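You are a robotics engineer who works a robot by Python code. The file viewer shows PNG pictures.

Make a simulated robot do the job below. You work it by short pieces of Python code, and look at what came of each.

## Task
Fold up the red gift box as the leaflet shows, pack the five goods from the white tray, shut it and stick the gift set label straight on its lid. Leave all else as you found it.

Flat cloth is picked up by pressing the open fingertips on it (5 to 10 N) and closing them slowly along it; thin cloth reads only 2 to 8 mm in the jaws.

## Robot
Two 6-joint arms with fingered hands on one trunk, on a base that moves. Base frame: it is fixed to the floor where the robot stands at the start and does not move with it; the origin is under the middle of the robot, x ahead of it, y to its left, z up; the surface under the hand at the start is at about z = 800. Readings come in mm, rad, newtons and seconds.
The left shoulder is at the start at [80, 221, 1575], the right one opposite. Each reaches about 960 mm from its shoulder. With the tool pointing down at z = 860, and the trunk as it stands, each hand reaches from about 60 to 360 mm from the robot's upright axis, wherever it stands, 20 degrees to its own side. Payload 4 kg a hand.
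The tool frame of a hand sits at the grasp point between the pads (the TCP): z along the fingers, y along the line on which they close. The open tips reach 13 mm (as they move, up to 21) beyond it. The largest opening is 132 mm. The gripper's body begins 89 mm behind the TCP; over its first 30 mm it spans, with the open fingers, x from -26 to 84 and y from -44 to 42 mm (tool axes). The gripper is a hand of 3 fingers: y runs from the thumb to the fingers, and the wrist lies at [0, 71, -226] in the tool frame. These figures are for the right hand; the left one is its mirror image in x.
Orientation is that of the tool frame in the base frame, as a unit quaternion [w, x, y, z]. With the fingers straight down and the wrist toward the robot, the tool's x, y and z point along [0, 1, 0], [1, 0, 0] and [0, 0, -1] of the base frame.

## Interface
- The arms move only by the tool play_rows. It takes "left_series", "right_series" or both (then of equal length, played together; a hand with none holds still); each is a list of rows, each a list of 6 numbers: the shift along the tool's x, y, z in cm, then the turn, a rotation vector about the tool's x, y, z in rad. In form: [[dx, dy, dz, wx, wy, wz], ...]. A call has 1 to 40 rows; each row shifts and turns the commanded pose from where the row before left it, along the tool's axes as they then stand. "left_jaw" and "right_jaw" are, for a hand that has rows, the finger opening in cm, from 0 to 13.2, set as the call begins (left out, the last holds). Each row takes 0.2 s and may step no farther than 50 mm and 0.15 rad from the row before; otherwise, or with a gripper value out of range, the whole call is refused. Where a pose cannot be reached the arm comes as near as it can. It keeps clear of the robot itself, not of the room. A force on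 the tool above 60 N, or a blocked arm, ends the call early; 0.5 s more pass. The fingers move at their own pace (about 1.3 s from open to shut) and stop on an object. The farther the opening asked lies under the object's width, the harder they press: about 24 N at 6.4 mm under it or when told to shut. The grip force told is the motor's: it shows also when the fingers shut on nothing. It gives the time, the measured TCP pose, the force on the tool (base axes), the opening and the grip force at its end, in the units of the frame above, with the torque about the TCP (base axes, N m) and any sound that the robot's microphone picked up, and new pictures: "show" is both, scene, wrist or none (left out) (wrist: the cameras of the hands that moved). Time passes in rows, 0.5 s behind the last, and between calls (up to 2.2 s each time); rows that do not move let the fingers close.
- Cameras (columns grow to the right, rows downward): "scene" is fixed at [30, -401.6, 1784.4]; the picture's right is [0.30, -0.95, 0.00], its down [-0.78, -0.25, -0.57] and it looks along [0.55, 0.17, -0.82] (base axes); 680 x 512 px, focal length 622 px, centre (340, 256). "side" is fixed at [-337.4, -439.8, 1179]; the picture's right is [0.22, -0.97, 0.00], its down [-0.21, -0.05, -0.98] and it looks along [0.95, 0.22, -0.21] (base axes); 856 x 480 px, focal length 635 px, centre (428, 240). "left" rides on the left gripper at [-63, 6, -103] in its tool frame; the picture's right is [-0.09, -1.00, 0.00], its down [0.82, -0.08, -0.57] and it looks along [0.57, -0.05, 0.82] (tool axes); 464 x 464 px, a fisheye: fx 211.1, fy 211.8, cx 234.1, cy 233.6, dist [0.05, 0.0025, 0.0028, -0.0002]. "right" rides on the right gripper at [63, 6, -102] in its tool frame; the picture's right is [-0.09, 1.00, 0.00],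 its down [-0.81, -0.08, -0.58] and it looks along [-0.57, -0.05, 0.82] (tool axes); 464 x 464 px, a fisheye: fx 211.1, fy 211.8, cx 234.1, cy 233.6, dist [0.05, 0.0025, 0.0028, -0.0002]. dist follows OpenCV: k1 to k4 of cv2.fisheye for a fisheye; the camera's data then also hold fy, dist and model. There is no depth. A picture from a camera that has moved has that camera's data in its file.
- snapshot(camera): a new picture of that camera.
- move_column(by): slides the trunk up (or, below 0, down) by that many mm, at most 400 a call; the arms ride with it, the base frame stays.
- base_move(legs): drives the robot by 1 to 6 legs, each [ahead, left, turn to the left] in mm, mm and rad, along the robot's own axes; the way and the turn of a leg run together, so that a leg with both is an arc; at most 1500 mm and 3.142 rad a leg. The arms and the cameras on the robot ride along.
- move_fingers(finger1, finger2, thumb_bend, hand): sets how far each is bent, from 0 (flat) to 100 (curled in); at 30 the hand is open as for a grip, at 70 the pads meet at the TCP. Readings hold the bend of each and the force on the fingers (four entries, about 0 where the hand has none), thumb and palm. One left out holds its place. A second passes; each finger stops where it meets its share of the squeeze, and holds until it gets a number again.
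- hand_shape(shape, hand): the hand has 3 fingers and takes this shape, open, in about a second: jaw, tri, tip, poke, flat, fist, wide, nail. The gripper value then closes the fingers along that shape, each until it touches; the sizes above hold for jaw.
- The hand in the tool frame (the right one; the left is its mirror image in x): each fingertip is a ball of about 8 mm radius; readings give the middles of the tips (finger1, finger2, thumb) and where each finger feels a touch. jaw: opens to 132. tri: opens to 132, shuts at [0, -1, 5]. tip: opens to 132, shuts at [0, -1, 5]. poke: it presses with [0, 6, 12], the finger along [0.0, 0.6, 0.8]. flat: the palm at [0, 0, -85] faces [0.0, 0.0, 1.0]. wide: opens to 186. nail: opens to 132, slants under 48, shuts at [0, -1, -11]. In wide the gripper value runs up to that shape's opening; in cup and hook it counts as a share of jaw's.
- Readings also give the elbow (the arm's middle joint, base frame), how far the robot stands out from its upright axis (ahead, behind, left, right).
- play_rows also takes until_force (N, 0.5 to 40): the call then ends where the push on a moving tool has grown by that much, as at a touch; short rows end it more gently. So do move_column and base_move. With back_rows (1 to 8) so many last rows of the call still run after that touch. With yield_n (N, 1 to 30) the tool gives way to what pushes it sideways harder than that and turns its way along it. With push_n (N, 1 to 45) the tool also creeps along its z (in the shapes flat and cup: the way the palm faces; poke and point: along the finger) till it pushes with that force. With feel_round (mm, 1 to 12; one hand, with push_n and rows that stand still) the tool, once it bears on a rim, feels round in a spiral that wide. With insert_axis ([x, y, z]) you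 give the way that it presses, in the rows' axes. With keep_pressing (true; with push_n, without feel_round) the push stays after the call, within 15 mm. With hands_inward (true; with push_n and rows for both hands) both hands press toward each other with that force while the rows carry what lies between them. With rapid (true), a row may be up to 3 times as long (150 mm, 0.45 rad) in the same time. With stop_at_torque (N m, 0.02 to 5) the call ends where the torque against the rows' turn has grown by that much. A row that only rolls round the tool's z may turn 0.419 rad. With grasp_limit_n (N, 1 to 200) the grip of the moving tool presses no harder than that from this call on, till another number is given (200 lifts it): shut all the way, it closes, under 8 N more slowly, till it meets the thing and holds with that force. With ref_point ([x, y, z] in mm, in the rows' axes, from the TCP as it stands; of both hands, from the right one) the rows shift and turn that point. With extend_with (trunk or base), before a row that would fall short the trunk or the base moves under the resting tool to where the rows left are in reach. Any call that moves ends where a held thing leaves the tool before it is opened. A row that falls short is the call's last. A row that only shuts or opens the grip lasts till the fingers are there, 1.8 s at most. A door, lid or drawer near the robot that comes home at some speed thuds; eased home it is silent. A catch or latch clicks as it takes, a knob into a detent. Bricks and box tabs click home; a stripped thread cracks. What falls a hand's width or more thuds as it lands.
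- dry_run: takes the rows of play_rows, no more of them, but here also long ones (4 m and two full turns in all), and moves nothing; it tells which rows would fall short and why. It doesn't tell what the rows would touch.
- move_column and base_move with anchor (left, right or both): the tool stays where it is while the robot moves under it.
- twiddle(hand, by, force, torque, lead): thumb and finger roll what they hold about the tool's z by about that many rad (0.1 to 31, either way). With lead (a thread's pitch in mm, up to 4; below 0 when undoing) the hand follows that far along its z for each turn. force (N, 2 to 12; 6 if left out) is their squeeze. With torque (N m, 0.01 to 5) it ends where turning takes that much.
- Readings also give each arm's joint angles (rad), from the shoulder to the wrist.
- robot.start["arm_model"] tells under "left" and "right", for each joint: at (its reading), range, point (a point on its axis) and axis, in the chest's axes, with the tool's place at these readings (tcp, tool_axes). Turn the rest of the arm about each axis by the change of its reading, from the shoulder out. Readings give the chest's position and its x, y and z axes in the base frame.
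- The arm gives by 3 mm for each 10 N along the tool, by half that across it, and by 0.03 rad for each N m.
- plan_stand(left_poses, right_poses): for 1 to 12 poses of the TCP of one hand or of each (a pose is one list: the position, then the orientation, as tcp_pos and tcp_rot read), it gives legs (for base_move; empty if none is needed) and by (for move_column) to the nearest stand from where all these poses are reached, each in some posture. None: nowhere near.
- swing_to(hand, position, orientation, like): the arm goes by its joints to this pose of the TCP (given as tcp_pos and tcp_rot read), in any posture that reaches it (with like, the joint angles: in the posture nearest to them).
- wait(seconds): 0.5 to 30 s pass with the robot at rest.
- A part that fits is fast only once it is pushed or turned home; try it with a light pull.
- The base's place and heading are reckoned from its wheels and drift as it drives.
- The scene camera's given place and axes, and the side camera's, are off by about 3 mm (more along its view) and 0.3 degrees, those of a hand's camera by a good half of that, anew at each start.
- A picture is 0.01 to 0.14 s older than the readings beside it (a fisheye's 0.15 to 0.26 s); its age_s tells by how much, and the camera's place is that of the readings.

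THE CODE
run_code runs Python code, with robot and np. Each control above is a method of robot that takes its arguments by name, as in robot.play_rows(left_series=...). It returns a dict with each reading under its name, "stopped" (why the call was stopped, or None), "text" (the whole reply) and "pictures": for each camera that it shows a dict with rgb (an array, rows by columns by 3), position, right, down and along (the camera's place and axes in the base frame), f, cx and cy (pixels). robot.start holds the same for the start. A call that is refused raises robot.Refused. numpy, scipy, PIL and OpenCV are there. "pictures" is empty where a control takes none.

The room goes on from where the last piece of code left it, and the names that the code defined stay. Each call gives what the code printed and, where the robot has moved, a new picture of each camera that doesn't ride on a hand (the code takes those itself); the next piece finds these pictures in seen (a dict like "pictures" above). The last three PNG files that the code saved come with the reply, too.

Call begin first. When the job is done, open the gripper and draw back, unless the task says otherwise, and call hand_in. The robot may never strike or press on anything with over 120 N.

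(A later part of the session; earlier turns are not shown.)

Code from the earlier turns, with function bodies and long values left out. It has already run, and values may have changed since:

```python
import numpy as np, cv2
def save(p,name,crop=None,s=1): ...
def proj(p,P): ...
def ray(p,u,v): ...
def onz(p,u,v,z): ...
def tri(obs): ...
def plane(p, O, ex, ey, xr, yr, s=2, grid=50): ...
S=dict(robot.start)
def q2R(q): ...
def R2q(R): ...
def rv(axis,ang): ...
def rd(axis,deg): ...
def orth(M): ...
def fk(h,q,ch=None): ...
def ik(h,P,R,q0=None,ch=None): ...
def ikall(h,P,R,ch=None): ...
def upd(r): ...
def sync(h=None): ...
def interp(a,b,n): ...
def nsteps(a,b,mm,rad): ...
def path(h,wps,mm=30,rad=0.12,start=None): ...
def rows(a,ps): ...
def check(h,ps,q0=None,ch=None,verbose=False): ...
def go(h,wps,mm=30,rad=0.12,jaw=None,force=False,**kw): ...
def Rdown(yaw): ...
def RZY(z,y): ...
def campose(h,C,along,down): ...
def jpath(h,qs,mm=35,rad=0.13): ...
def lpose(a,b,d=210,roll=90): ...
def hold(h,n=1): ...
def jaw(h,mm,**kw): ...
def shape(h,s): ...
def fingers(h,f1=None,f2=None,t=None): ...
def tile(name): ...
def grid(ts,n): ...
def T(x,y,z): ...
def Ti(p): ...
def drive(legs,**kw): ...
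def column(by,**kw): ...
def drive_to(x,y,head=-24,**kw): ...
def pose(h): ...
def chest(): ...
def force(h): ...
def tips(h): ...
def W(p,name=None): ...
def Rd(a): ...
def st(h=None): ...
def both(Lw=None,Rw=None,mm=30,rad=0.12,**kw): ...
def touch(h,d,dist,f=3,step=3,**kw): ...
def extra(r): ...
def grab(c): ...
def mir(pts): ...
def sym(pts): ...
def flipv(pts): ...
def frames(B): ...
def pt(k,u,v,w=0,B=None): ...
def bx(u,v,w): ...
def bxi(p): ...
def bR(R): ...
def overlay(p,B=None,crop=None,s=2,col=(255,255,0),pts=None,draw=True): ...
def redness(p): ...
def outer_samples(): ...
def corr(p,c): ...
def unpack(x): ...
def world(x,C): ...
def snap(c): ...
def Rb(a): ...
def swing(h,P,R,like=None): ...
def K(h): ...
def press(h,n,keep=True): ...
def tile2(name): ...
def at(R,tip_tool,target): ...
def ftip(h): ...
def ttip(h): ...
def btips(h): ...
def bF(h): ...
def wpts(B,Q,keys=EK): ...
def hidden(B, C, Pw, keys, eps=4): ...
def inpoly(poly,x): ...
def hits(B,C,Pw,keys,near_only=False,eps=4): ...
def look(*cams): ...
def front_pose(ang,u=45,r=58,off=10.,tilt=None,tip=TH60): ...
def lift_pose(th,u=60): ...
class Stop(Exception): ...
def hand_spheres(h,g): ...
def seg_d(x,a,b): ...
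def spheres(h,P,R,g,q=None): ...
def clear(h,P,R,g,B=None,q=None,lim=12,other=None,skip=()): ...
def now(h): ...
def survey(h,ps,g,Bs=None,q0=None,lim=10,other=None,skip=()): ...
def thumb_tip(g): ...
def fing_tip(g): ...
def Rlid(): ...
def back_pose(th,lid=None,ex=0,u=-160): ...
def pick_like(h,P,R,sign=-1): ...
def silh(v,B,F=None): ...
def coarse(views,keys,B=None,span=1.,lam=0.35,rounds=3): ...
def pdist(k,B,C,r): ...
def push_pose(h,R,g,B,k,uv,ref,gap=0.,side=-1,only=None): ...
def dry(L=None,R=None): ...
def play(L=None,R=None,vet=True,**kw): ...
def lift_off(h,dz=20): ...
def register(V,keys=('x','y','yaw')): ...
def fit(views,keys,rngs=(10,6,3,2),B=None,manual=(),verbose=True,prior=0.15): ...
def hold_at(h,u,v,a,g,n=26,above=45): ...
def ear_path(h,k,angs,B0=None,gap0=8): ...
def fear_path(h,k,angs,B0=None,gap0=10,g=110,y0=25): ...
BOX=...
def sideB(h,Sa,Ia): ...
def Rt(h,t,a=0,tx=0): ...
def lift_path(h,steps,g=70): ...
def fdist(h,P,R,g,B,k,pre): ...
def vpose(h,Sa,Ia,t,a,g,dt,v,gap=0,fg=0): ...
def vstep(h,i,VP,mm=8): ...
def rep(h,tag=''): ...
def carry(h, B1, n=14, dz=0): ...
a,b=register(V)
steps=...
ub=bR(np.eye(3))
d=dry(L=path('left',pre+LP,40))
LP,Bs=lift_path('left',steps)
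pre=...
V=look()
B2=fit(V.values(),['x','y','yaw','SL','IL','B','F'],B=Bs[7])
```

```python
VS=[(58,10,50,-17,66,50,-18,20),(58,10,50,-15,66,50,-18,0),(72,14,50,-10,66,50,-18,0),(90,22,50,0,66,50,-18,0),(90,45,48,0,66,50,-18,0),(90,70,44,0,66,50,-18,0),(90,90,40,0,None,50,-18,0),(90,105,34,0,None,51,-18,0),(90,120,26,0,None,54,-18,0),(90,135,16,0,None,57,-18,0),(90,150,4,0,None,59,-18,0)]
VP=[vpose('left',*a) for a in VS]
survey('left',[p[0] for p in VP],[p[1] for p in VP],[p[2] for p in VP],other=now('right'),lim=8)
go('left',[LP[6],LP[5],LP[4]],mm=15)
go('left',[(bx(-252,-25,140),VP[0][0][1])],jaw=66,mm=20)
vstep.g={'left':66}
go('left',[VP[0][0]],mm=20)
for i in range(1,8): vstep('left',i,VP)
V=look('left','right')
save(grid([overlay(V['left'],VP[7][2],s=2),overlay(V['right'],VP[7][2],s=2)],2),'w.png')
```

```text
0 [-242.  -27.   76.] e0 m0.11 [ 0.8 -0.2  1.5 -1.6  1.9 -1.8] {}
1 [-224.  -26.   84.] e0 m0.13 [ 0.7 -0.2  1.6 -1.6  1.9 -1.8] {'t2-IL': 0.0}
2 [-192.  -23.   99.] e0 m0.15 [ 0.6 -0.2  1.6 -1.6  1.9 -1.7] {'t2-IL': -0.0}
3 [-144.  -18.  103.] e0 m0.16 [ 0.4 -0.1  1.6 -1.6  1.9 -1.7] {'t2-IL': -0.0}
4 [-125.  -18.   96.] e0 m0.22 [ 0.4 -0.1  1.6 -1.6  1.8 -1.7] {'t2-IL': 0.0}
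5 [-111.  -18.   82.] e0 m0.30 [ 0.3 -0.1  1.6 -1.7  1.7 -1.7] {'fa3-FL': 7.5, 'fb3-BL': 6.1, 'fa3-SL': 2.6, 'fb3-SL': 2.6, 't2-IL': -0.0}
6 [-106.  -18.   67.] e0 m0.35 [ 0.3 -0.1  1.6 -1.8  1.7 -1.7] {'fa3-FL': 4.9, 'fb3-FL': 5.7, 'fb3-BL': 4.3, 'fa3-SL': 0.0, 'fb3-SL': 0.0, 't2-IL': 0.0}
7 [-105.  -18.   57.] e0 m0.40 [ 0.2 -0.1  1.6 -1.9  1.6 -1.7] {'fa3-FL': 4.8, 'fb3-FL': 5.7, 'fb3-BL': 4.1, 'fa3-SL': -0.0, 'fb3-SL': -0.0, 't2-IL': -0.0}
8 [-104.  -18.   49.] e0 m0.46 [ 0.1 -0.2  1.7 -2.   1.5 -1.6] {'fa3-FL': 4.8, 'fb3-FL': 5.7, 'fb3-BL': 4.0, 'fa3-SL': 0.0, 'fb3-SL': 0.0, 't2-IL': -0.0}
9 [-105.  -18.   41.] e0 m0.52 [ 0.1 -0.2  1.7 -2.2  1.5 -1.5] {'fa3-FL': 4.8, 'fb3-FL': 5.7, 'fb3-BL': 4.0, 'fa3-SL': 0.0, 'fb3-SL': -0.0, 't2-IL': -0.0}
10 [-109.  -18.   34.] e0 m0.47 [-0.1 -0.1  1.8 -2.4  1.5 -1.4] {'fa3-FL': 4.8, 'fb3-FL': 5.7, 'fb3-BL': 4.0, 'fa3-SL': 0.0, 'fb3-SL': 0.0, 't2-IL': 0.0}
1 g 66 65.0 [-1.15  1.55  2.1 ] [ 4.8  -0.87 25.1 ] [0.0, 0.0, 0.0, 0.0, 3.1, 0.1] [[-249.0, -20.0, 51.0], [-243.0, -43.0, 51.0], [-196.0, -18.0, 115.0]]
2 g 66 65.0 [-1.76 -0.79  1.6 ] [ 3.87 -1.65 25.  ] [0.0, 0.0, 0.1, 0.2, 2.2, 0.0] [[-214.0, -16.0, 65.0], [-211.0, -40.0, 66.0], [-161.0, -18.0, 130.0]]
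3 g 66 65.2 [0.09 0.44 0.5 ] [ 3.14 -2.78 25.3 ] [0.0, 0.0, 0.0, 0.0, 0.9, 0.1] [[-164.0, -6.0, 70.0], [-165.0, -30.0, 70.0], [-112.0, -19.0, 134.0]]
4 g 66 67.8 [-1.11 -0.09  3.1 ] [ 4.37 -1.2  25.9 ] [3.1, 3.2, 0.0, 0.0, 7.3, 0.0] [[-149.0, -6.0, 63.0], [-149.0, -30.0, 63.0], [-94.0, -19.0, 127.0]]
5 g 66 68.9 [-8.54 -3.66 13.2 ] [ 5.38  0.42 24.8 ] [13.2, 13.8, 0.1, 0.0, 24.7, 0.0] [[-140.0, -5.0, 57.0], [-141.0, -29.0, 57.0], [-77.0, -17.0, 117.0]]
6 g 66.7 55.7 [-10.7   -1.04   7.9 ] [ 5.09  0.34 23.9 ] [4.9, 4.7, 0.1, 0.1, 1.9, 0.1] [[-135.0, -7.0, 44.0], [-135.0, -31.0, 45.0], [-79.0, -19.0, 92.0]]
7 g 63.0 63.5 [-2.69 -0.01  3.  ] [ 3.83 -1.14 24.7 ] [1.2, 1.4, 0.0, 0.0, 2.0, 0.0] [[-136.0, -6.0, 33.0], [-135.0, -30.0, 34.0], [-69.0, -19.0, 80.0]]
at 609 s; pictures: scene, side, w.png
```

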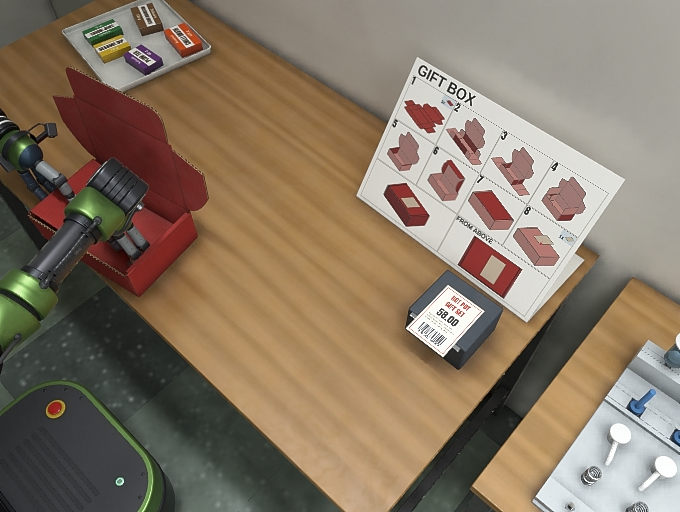

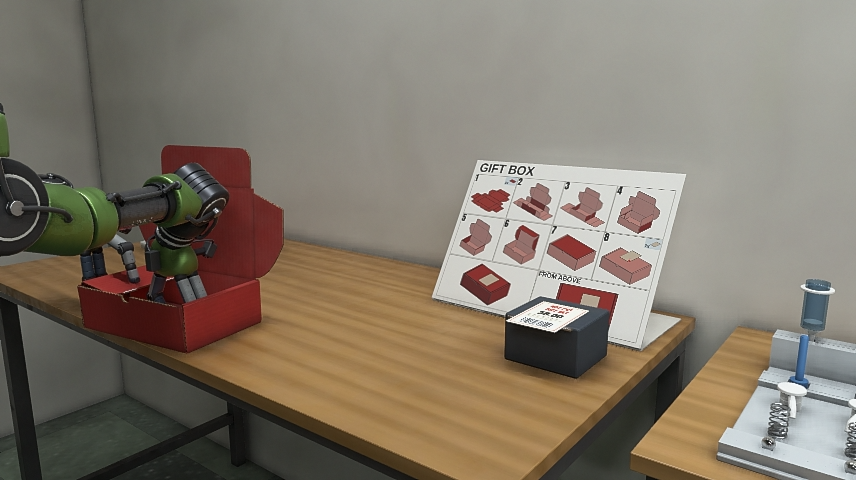

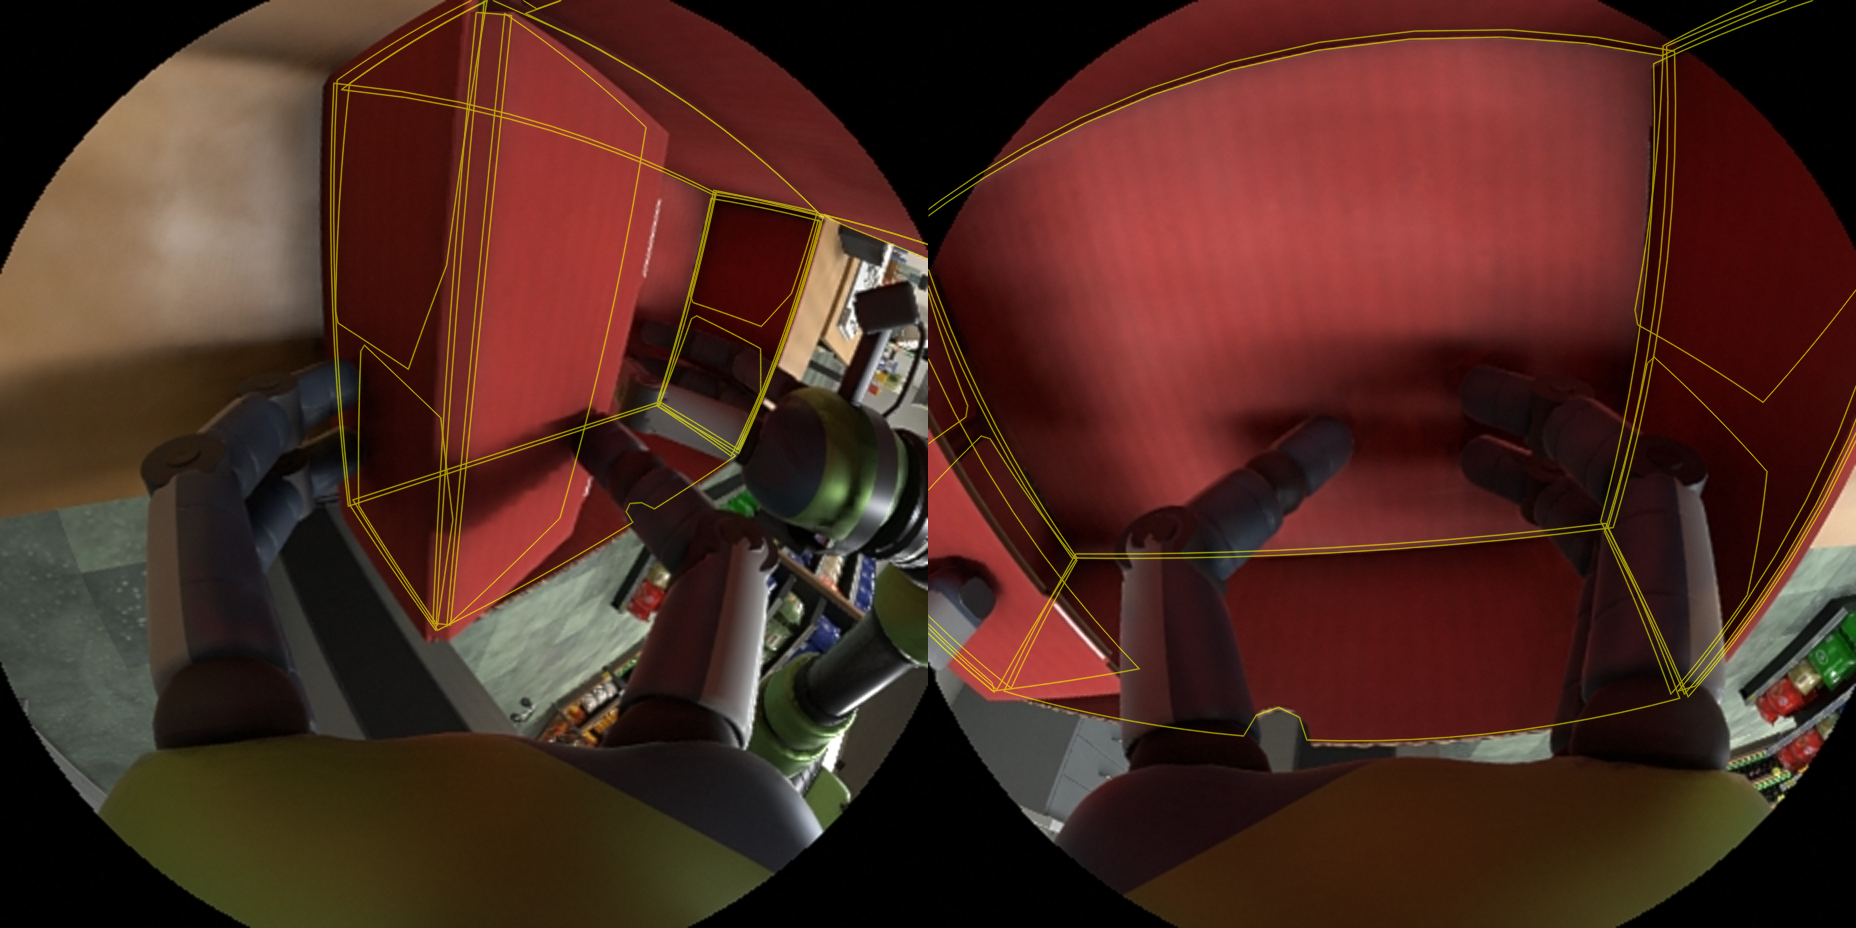

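```python
for i in range(8,11): vstep('left',i,VP,mm=5)
V=look('left','right')
br=lambda p:{**p,'rgb':np.clip((p['rgb']/255.)**0.65*255,0,255).astype(np.uint8)}
save(grid([overlay(br(V['left']),VP[10][2],s=2,draw=False),overlay(br(V['right']),VP[10][2],s=2,draw=False)],2),'w.png')
```

```text
8 g 57.0 55.6 [-5.64  0.54  5.9 ] [ 5.19 -1.18 25.1 ] [2.5, 2.6, 0.0, 0.0, 2.2, 0.0] [[-134.0, -6.0, 32.0], [-135.0, -30.0, 32.0], [-70.0, -18.0, 63.0]]
9 g 47.7 47.2 [-4.05  1.18  2.1 ] [ 3.77 -1.67 25.1 ] [2.6, 3.1, 0.1, 0.0, 2.1, 0.1] [[-133.0, -7.0, 28.0], [-134.0, -31.0, 28.0], [-75.0, -19.0, 47.0]]
10 g 36.2 33.1 [-5.48  1.1   3.6 ] [ 3.85 -0.82 24.9 ] [3.0, 4.0, 0.0, 0.0, 1.3, 0.1] [[-136.0, -6.0, 28.0], [-135.0, -30.0, 29.0], [-91.0, -19.0, 35.0]]
at 613 s; pictures: scene, side, w.png
```

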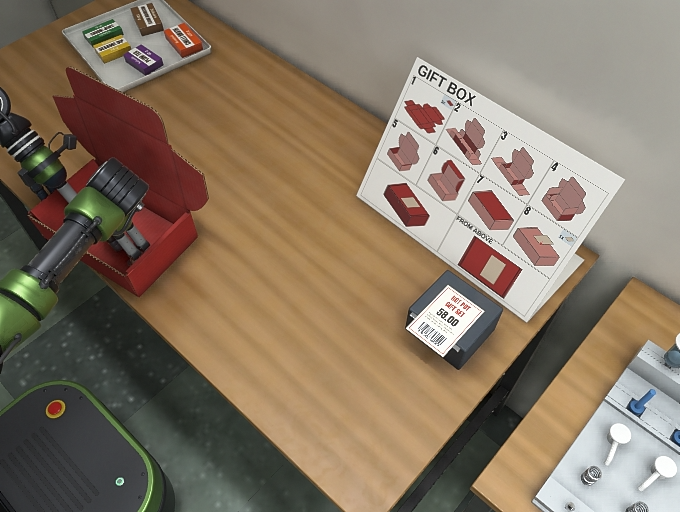

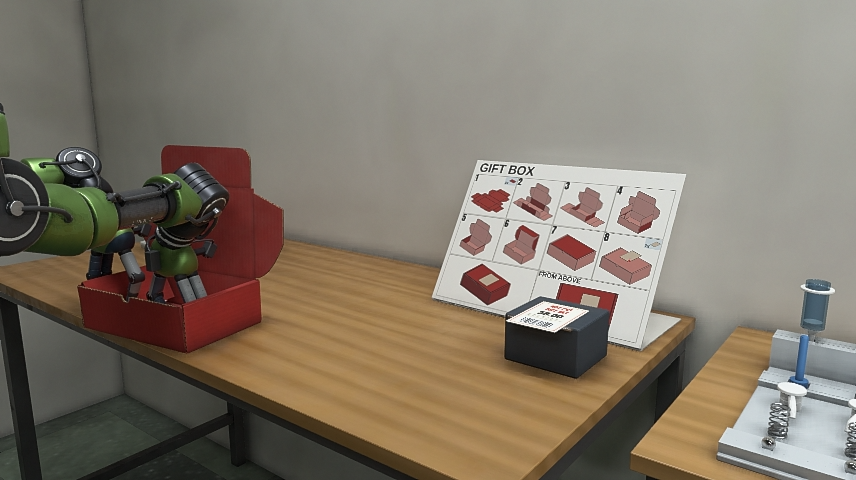

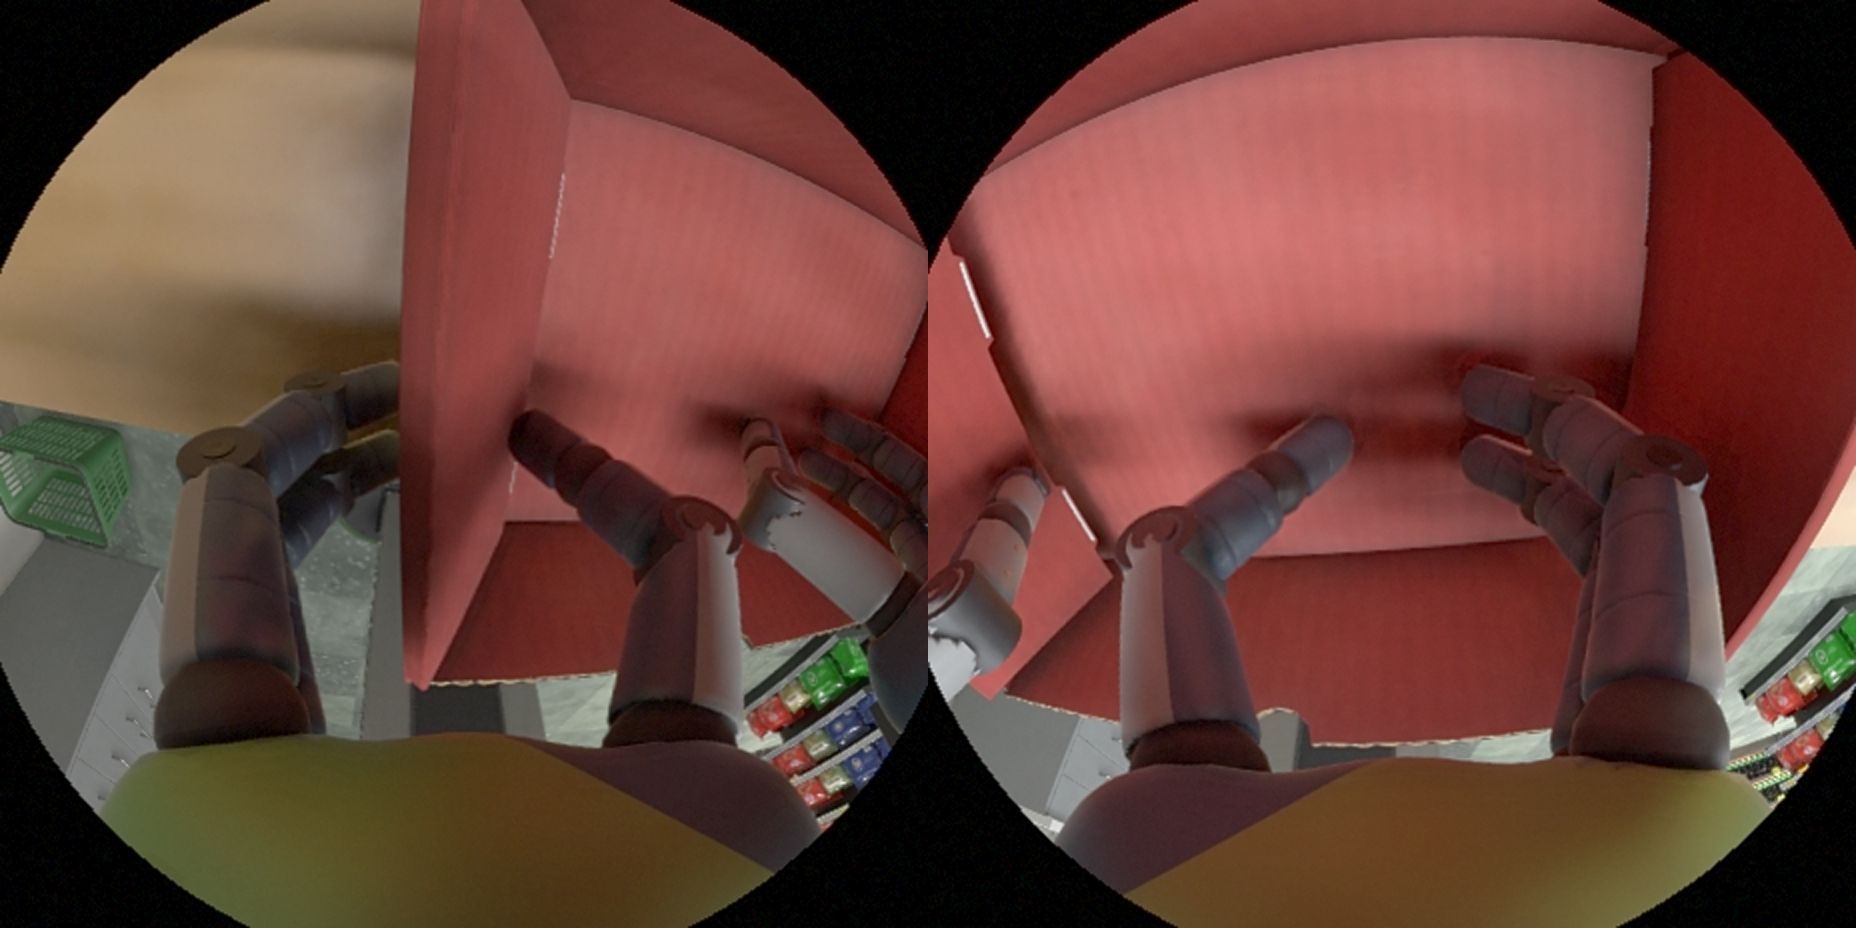

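```python
h='left'
go(h,[(bx(-110.5,-18,25),Rt(h,-2))],mm=4,jaw=31); rep(h,'low')
jaw(h,20); rep(h,'sq')
for t,u,g in [(3,113,10),(8,115.5,0),(13,118,None),(17,120.5,None),(20,122.5,None)]:
    go(h,[(bx(-u,-18,25),Rt(h,t))],mm=3,rad=0.04,jaw=g); rep(h,t)
V=look('left','right')
a=plane(br(V['right']),bx(0,0,3),ub[:,0],ub[:,1],(-140,-60),(-95,95),s=5,grid=20)
save(grid([overlay(br(V['left']),BOX,s=2,draw=False),overlay(br(V['right']),BOX,s=2,draw=False)],2),'w.png'); save(a,'a.png')
```

```text
low gap 30.6 F [-4.06  0.45  3.5 ] Fo [ 3.75 -0.85 25.3 ] [2.3, 3.2, 0.0, 0.0, 1.0, 0.1] [[-134.0, -6.0, 22.0], [-135.0, -30.0, 23.0], [-88.0, -19.0, 23.0]] []
sq gap 20.0 F [-16.46   0.72   2.3 ] Fo [ 6.05 -0.53 24.6 ] [8.5, 9.4, 0.0, 0.1, 2.0, 0.0] [[-133.0, -9.0, 23.0], [-134.0, -33.0, 24.0], [-109.0, -21.0, 26.0]] []
3 gap 18.7 F [-14.94  -0.32   0.8 ] Fo [ 4.46 -1.17 24.5 ] [11.2, 11.1, 0.0, 0.1, 7.5, 0.0] [[-133.0, -8.0, 21.0], [-134.0, -32.0, 22.0], [-111.0, -19.0, 28.0]] []
8 gap 18.8 F [-11.14  -0.95   0.4 ] Fo [ 5.67 -2.19 24.9 ] [9.8, 11.4, 0.0, 0.1, 9.7, 0.0] [[-134.0, -6.0, 21.0], [-134.0, -29.0, 21.0], [-112.0, -18.0, 28.0]] []
13 gap 18.8 F [-9.61 -1.26  1.6 ] Fo [ 4.54 -1.46 24.2 ] [9.9, 11.1, 0.1, 0.1, 11.6, 0.0] [[-134.0, -7.0, 20.0], [-134.0, -31.0, 19.0], [-112.0, -19.0, 28.0]] []
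17 gap 18.5 F [-7.19 -2.16  0.6 ] Fo [ 4.16 -0.43 25.1 ] [9.2, 11.1, 0.1, 0.0, 14.1, 0.0] [[-134.0, -7.0, 18.0], [-135.0, -31.0, 17.0], [-113.0, -18.0, 27.0]] []
20 gap 18.6 F [-2.31  1.65  1.4 ] Fo [ 2.92 -1.59 26.1 ] [9.1, 9.9, 0.0, 0.0, 16.2, 0.0] [[-134.0, -7.0, 18.0], [-133.0, -31.0, 19.0], [-113.0, -18.0, 29.0]] []
at 621 s; pictures: scene, side, w.png, a.png
```

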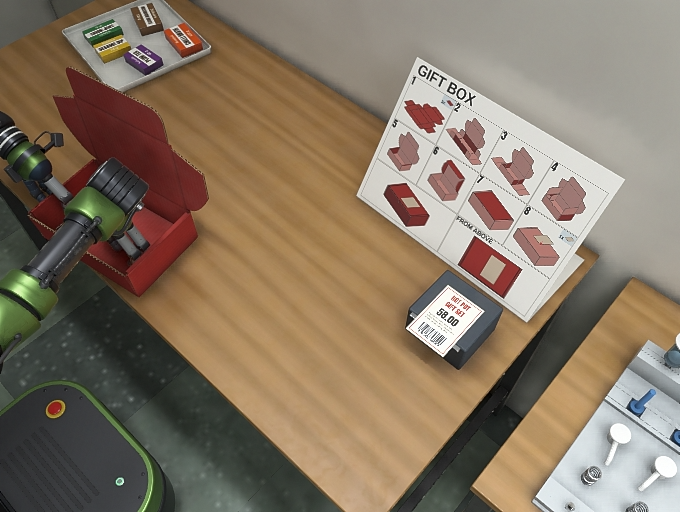

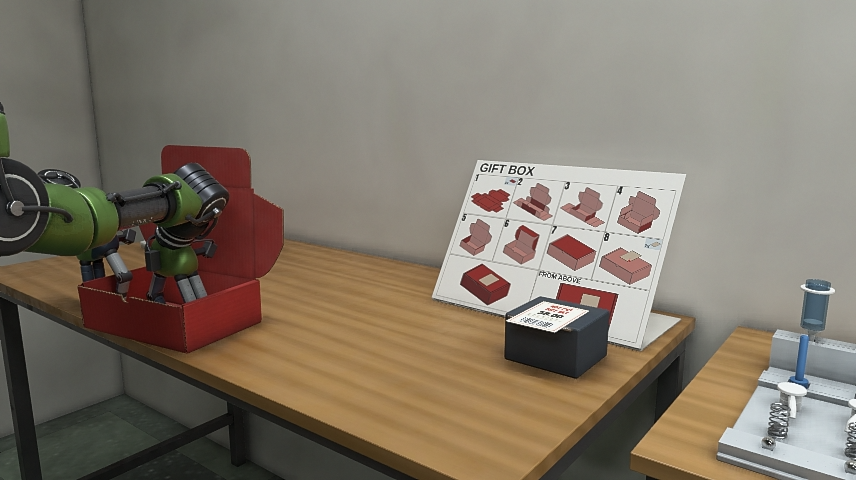

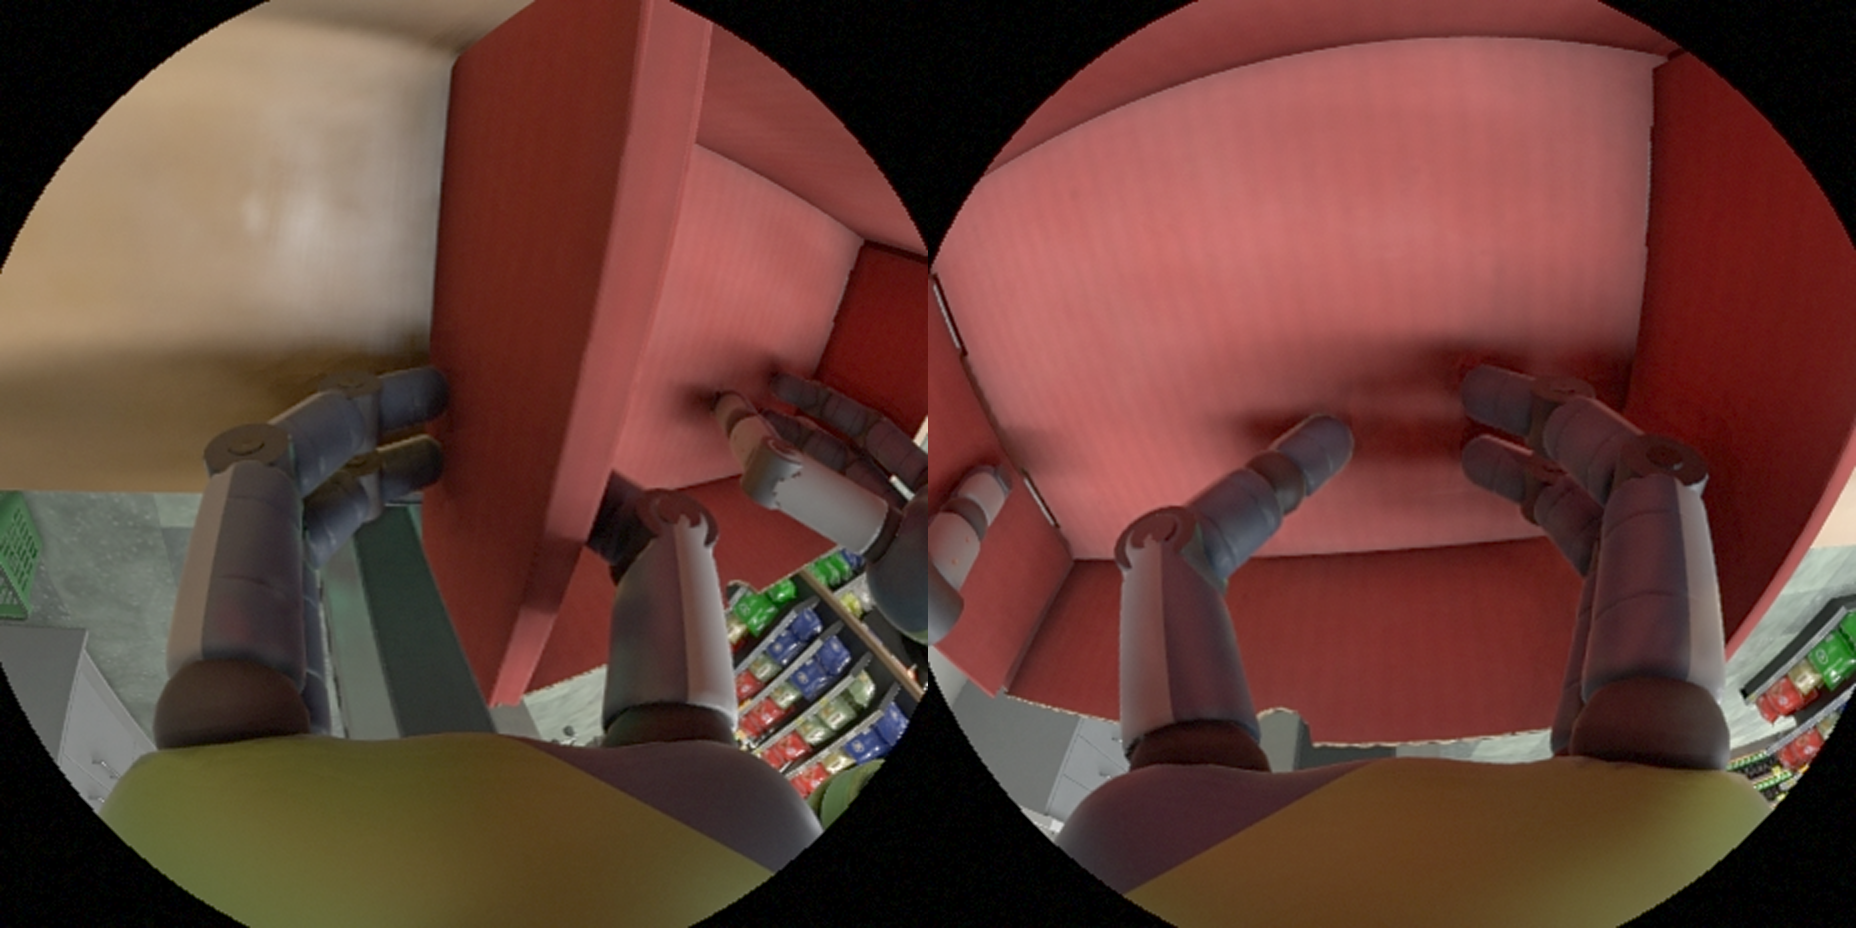

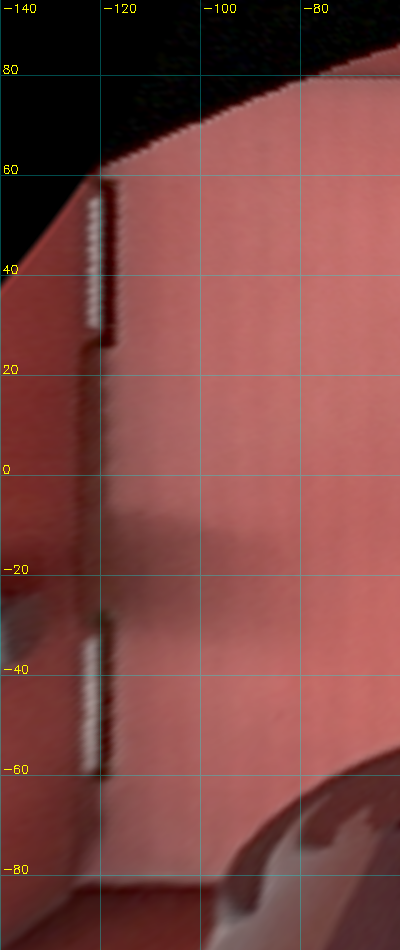

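```python
for t,u,w in [(14,123,24.5),(8,123,24),(2,123,23.5),(-4,123,23),(-9,123,23)]:
    go(h,[(bx(-u,-18,w),Rt(h,t))],mm=3,rad=0.04); rep(h,t)
V=look('left','right')
a=plane(br(V['right']),bx(0,0,3),ub[:,0],ub[:,1],(-140,-60),(-95,95),s=5,grid=20)
save(grid([overlay(br(V['left']),BOX,s=2,draw=False),overlay(br(V['right']),BOX,s=2,draw=False)],2),'w.png'); save(a,'a.png')
```

```text
14 gap 16.9 F [-1.06  0.85  0.3 ] Fo [ 4.38 -0.47 25.8 ] [9.2, 9.3, 0.1, 0.0, 17.4, 0.1] [[-134.0, -7.0, 19.0], [-134.0, -31.0, 20.0], [-113.0, -18.0, 28.0]] []
8 gap 15.3 F [ 0.53 -0.06 -0.2 ] Fo [ 3.07 -0.62 25.4 ] [8.7, 8.5, 0.0, 0.0, 17.7, 0.1] [[-134.0, -7.0, 20.0], [-134.0, -31.0, 20.0], [-114.0, -19.0, 27.0]] []
2 gap 14.8 F [ 0.55 -2.03  2.9 ] Fo [ 3.23 -1.2  25.4 ] [8.5, 8.6, 0.0, 0.0, 17.4, 0.1] [[-133.0, -6.0, 20.0], [-133.0, -30.0, 21.0], [-112.0, -18.0, 27.0]] []
-4 gap 13.9 F [ 1.41 -0.24  4.  ] Fo [ 2.38 -1.53 25.2 ] [8.3, 8.6, 0.0, 0.0, 18.8, 0.0] [[-134.0, -7.0, 21.0], [-133.0, -32.0, 22.0], [-114.0, -19.0, 26.0]] []
-9 gap 14.3 F [ 2.86 -2.13  1.6 ] Fo [ 3.21 -0.37 24.8 ] [8.2, 8.2, 0.0, 0.0, 19.5, 0.1] [[-134.0, -7.0, 22.0], [-133.0, -31.0, 22.0], [-114.0, -19.0, 25.0]] []
at 627 s; pictures: scene, side, w.png, a.png
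```

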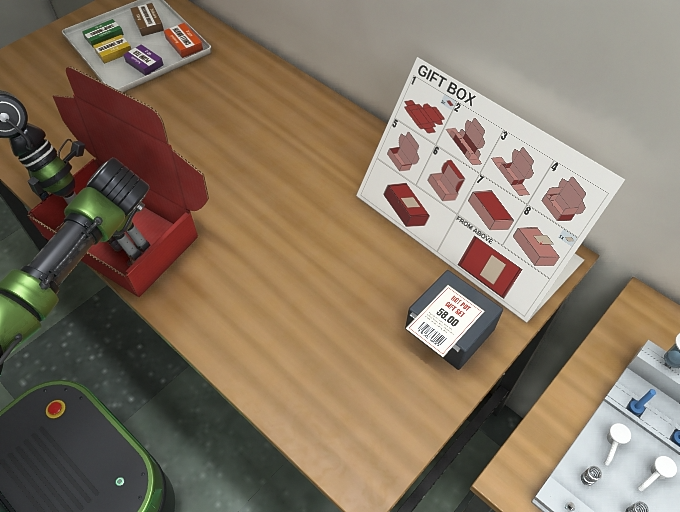

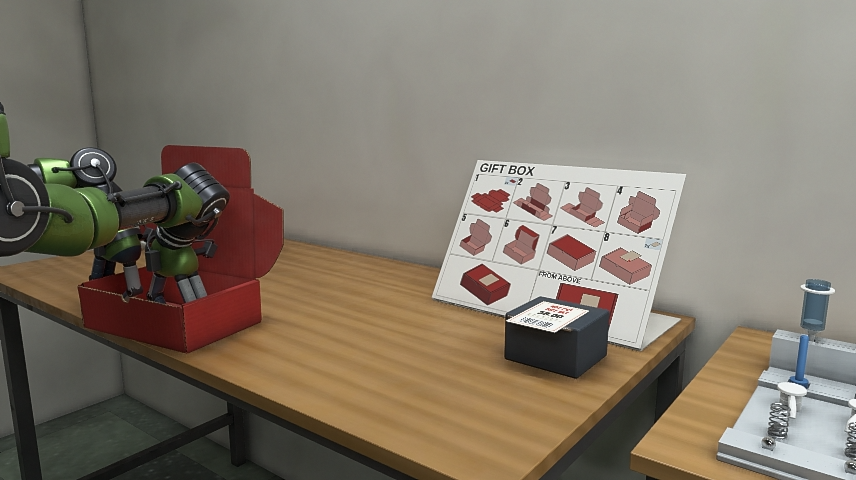

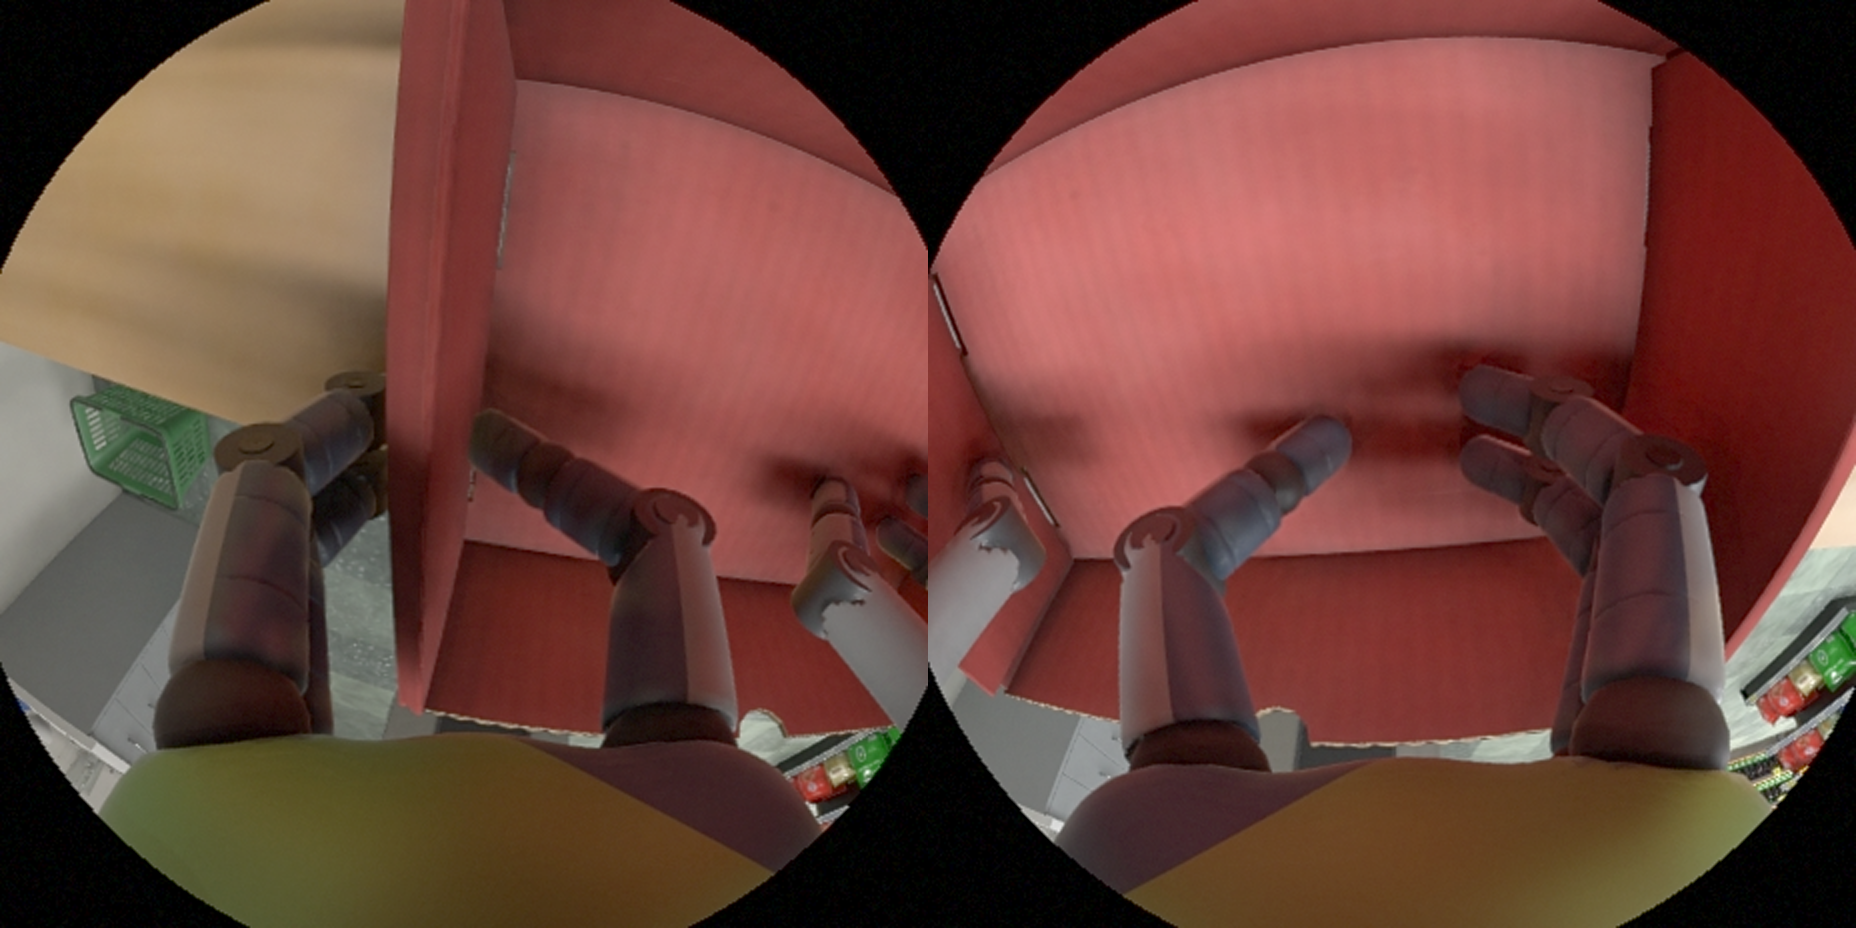

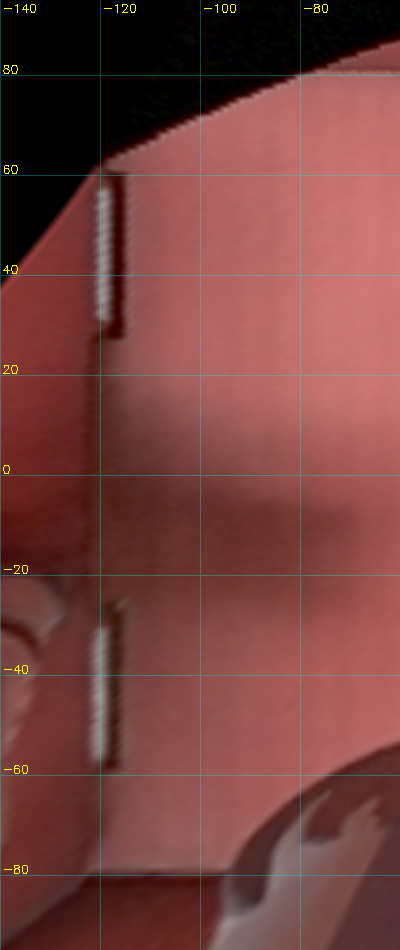

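```python
for t,u,w in [(-9,123,20),(-9,123,17)]:
    go(h,[(bx(-u,-18,w),Rt(h,t))],mm=1.5,rad=0.04); rep(h,t)
V=look('right')
a1=plane(br(V['right']),bx(0,0,3),ub[:,0],ub[:,1],(-140,-60),(-95,95),s=5,grid=20)
try: jaw(h,14)
except Stop as e: print(e)
rep(h,'14')
try: jaw(h,20)
except Stop as e: print(e)
rep(h,'20')
V=look('left','right')
a=plane(br(V['right']),bx(0,0,3),ub[:,0],ub[:,1],(-140,-60),(-95,95),s=5,grid=20)
save(grid([overlay(br(V['left']),BOX,s=2,draw=False),overlay(br(V['right']),BOX,s=2,draw=False)],2),'w.png'); save(grid([a1,a],2),'a.png')
```

```text
-9 gap 14.9 F [ 2.08 -1.92  7.4 ] Fo [ 3.1   0.01 24.7 ] [9.3, 9.8, 0.0, 0.1, 21.9, 0.0] [[-134.0, -5.0, 21.0], [-133.0, -29.0, 22.0], [-114.0, -17.0, 24.0]] []
-9 gap 14.9 F [ 1.84 -2.2  13.4 ] Fo [ 3.11  0.74 24.7 ] [9.8, 10.6, 0.1, 0.1, 22.7, 0.0] [[-134.0, -6.0, 22.0], [-133.0, -29.0, 21.0], [-114.0, -17.0, 24.0]] []
14 gap 14.4 F [ 1.3  -0.58  1.5 ] Fo [ 2.95 -0.55 24.7 ] [1.1, 1.4, 0.1, 0.0, 3.3, 0.0] [[-136.0, -6.0, 22.0], [-136.0, -31.0, 22.0], [-112.0, -17.0, 23.0]] []
20 gap 20.8 F [ 0.52 -0.38  0.5 ] Fo [ 3.32 -1.17 26.1 ] [0.3, 0.3, 0.1, 0.0, 1.3, 0.0] [[-136.0, -7.0, 24.0], [-138.0, -31.0, 24.0], [-112.0, -19.0, 25.0]] []
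at 630 s; pictures: scene, side, w.png, a.png
```

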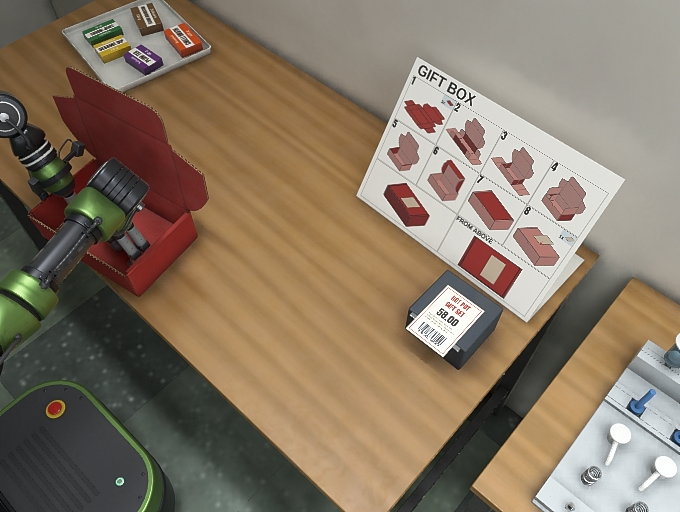

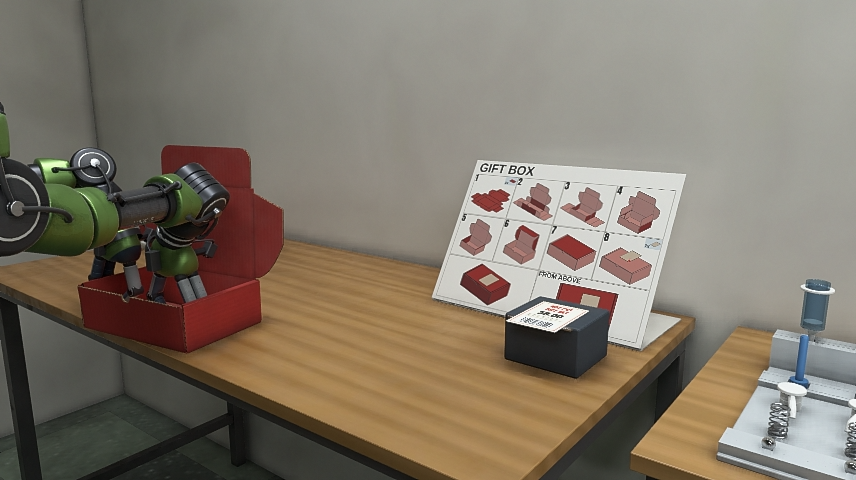

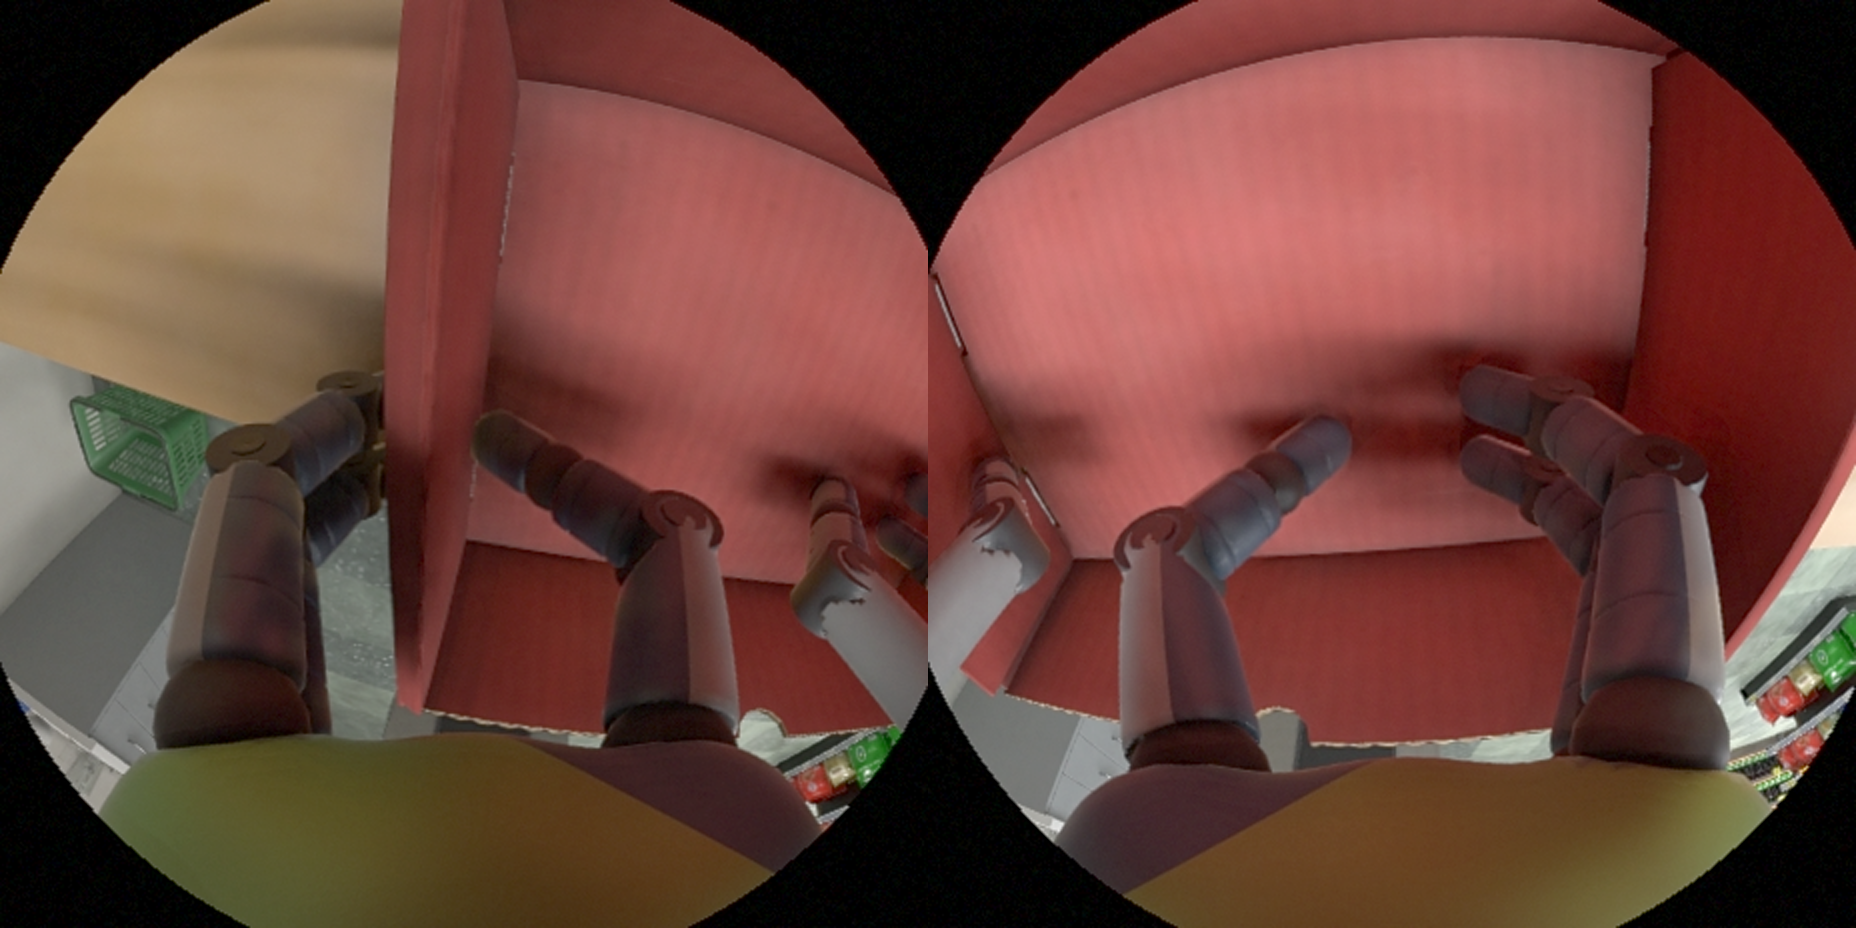

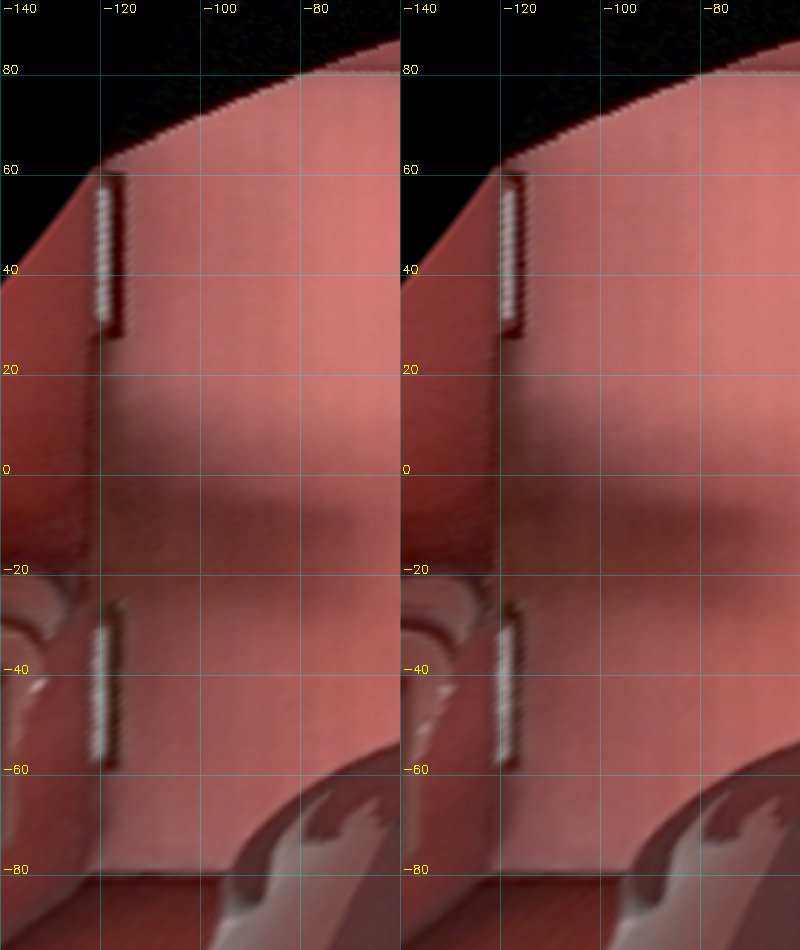

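```python
ims=[]
for g in (24,28):
    try: jaw(h,g)
    except Stop as e: print(e)
    rep(h,g); V=look('left','right')
    ims.append(plane(br(V['right']),bx(0,0,3),ub[:,0],ub[:,1],(-140,-80),(-95,95),s=5,grid=20))
save(grid([overlay(br(V['left']),BOX,s=2,draw=False),overlay(br(V['right']),BOX,s=2,draw=False)],2),'w.png'); save(grid(ims,2),'a.png')
```

```text
24 gap 23.7 F [-0.26 -0.18  0.5 ] Fo [ 4.46 -1.17 25.6 ] [0.0, 0.0, 0.0, 0.1, 1.0, 0.1] [[-138.0, -7.0, 24.0], [-139.0, -31.0, 24.0], [-110.0, -19.0, 23.0]] []
28 gap 31.3 F [-0.25  0.55  1.1 ] Fo [ 4.56 -1.15 24.6 ] [0.1, 0.0, 0.1, 0.0, 0.8, 0.0] [[-144.0, -7.0, 24.0], [-144.0, -31.0, 24.0], [-94.0, -18.0, 16.0]] []
at 633 s; pictures: scene, side, w.png, a.png
```

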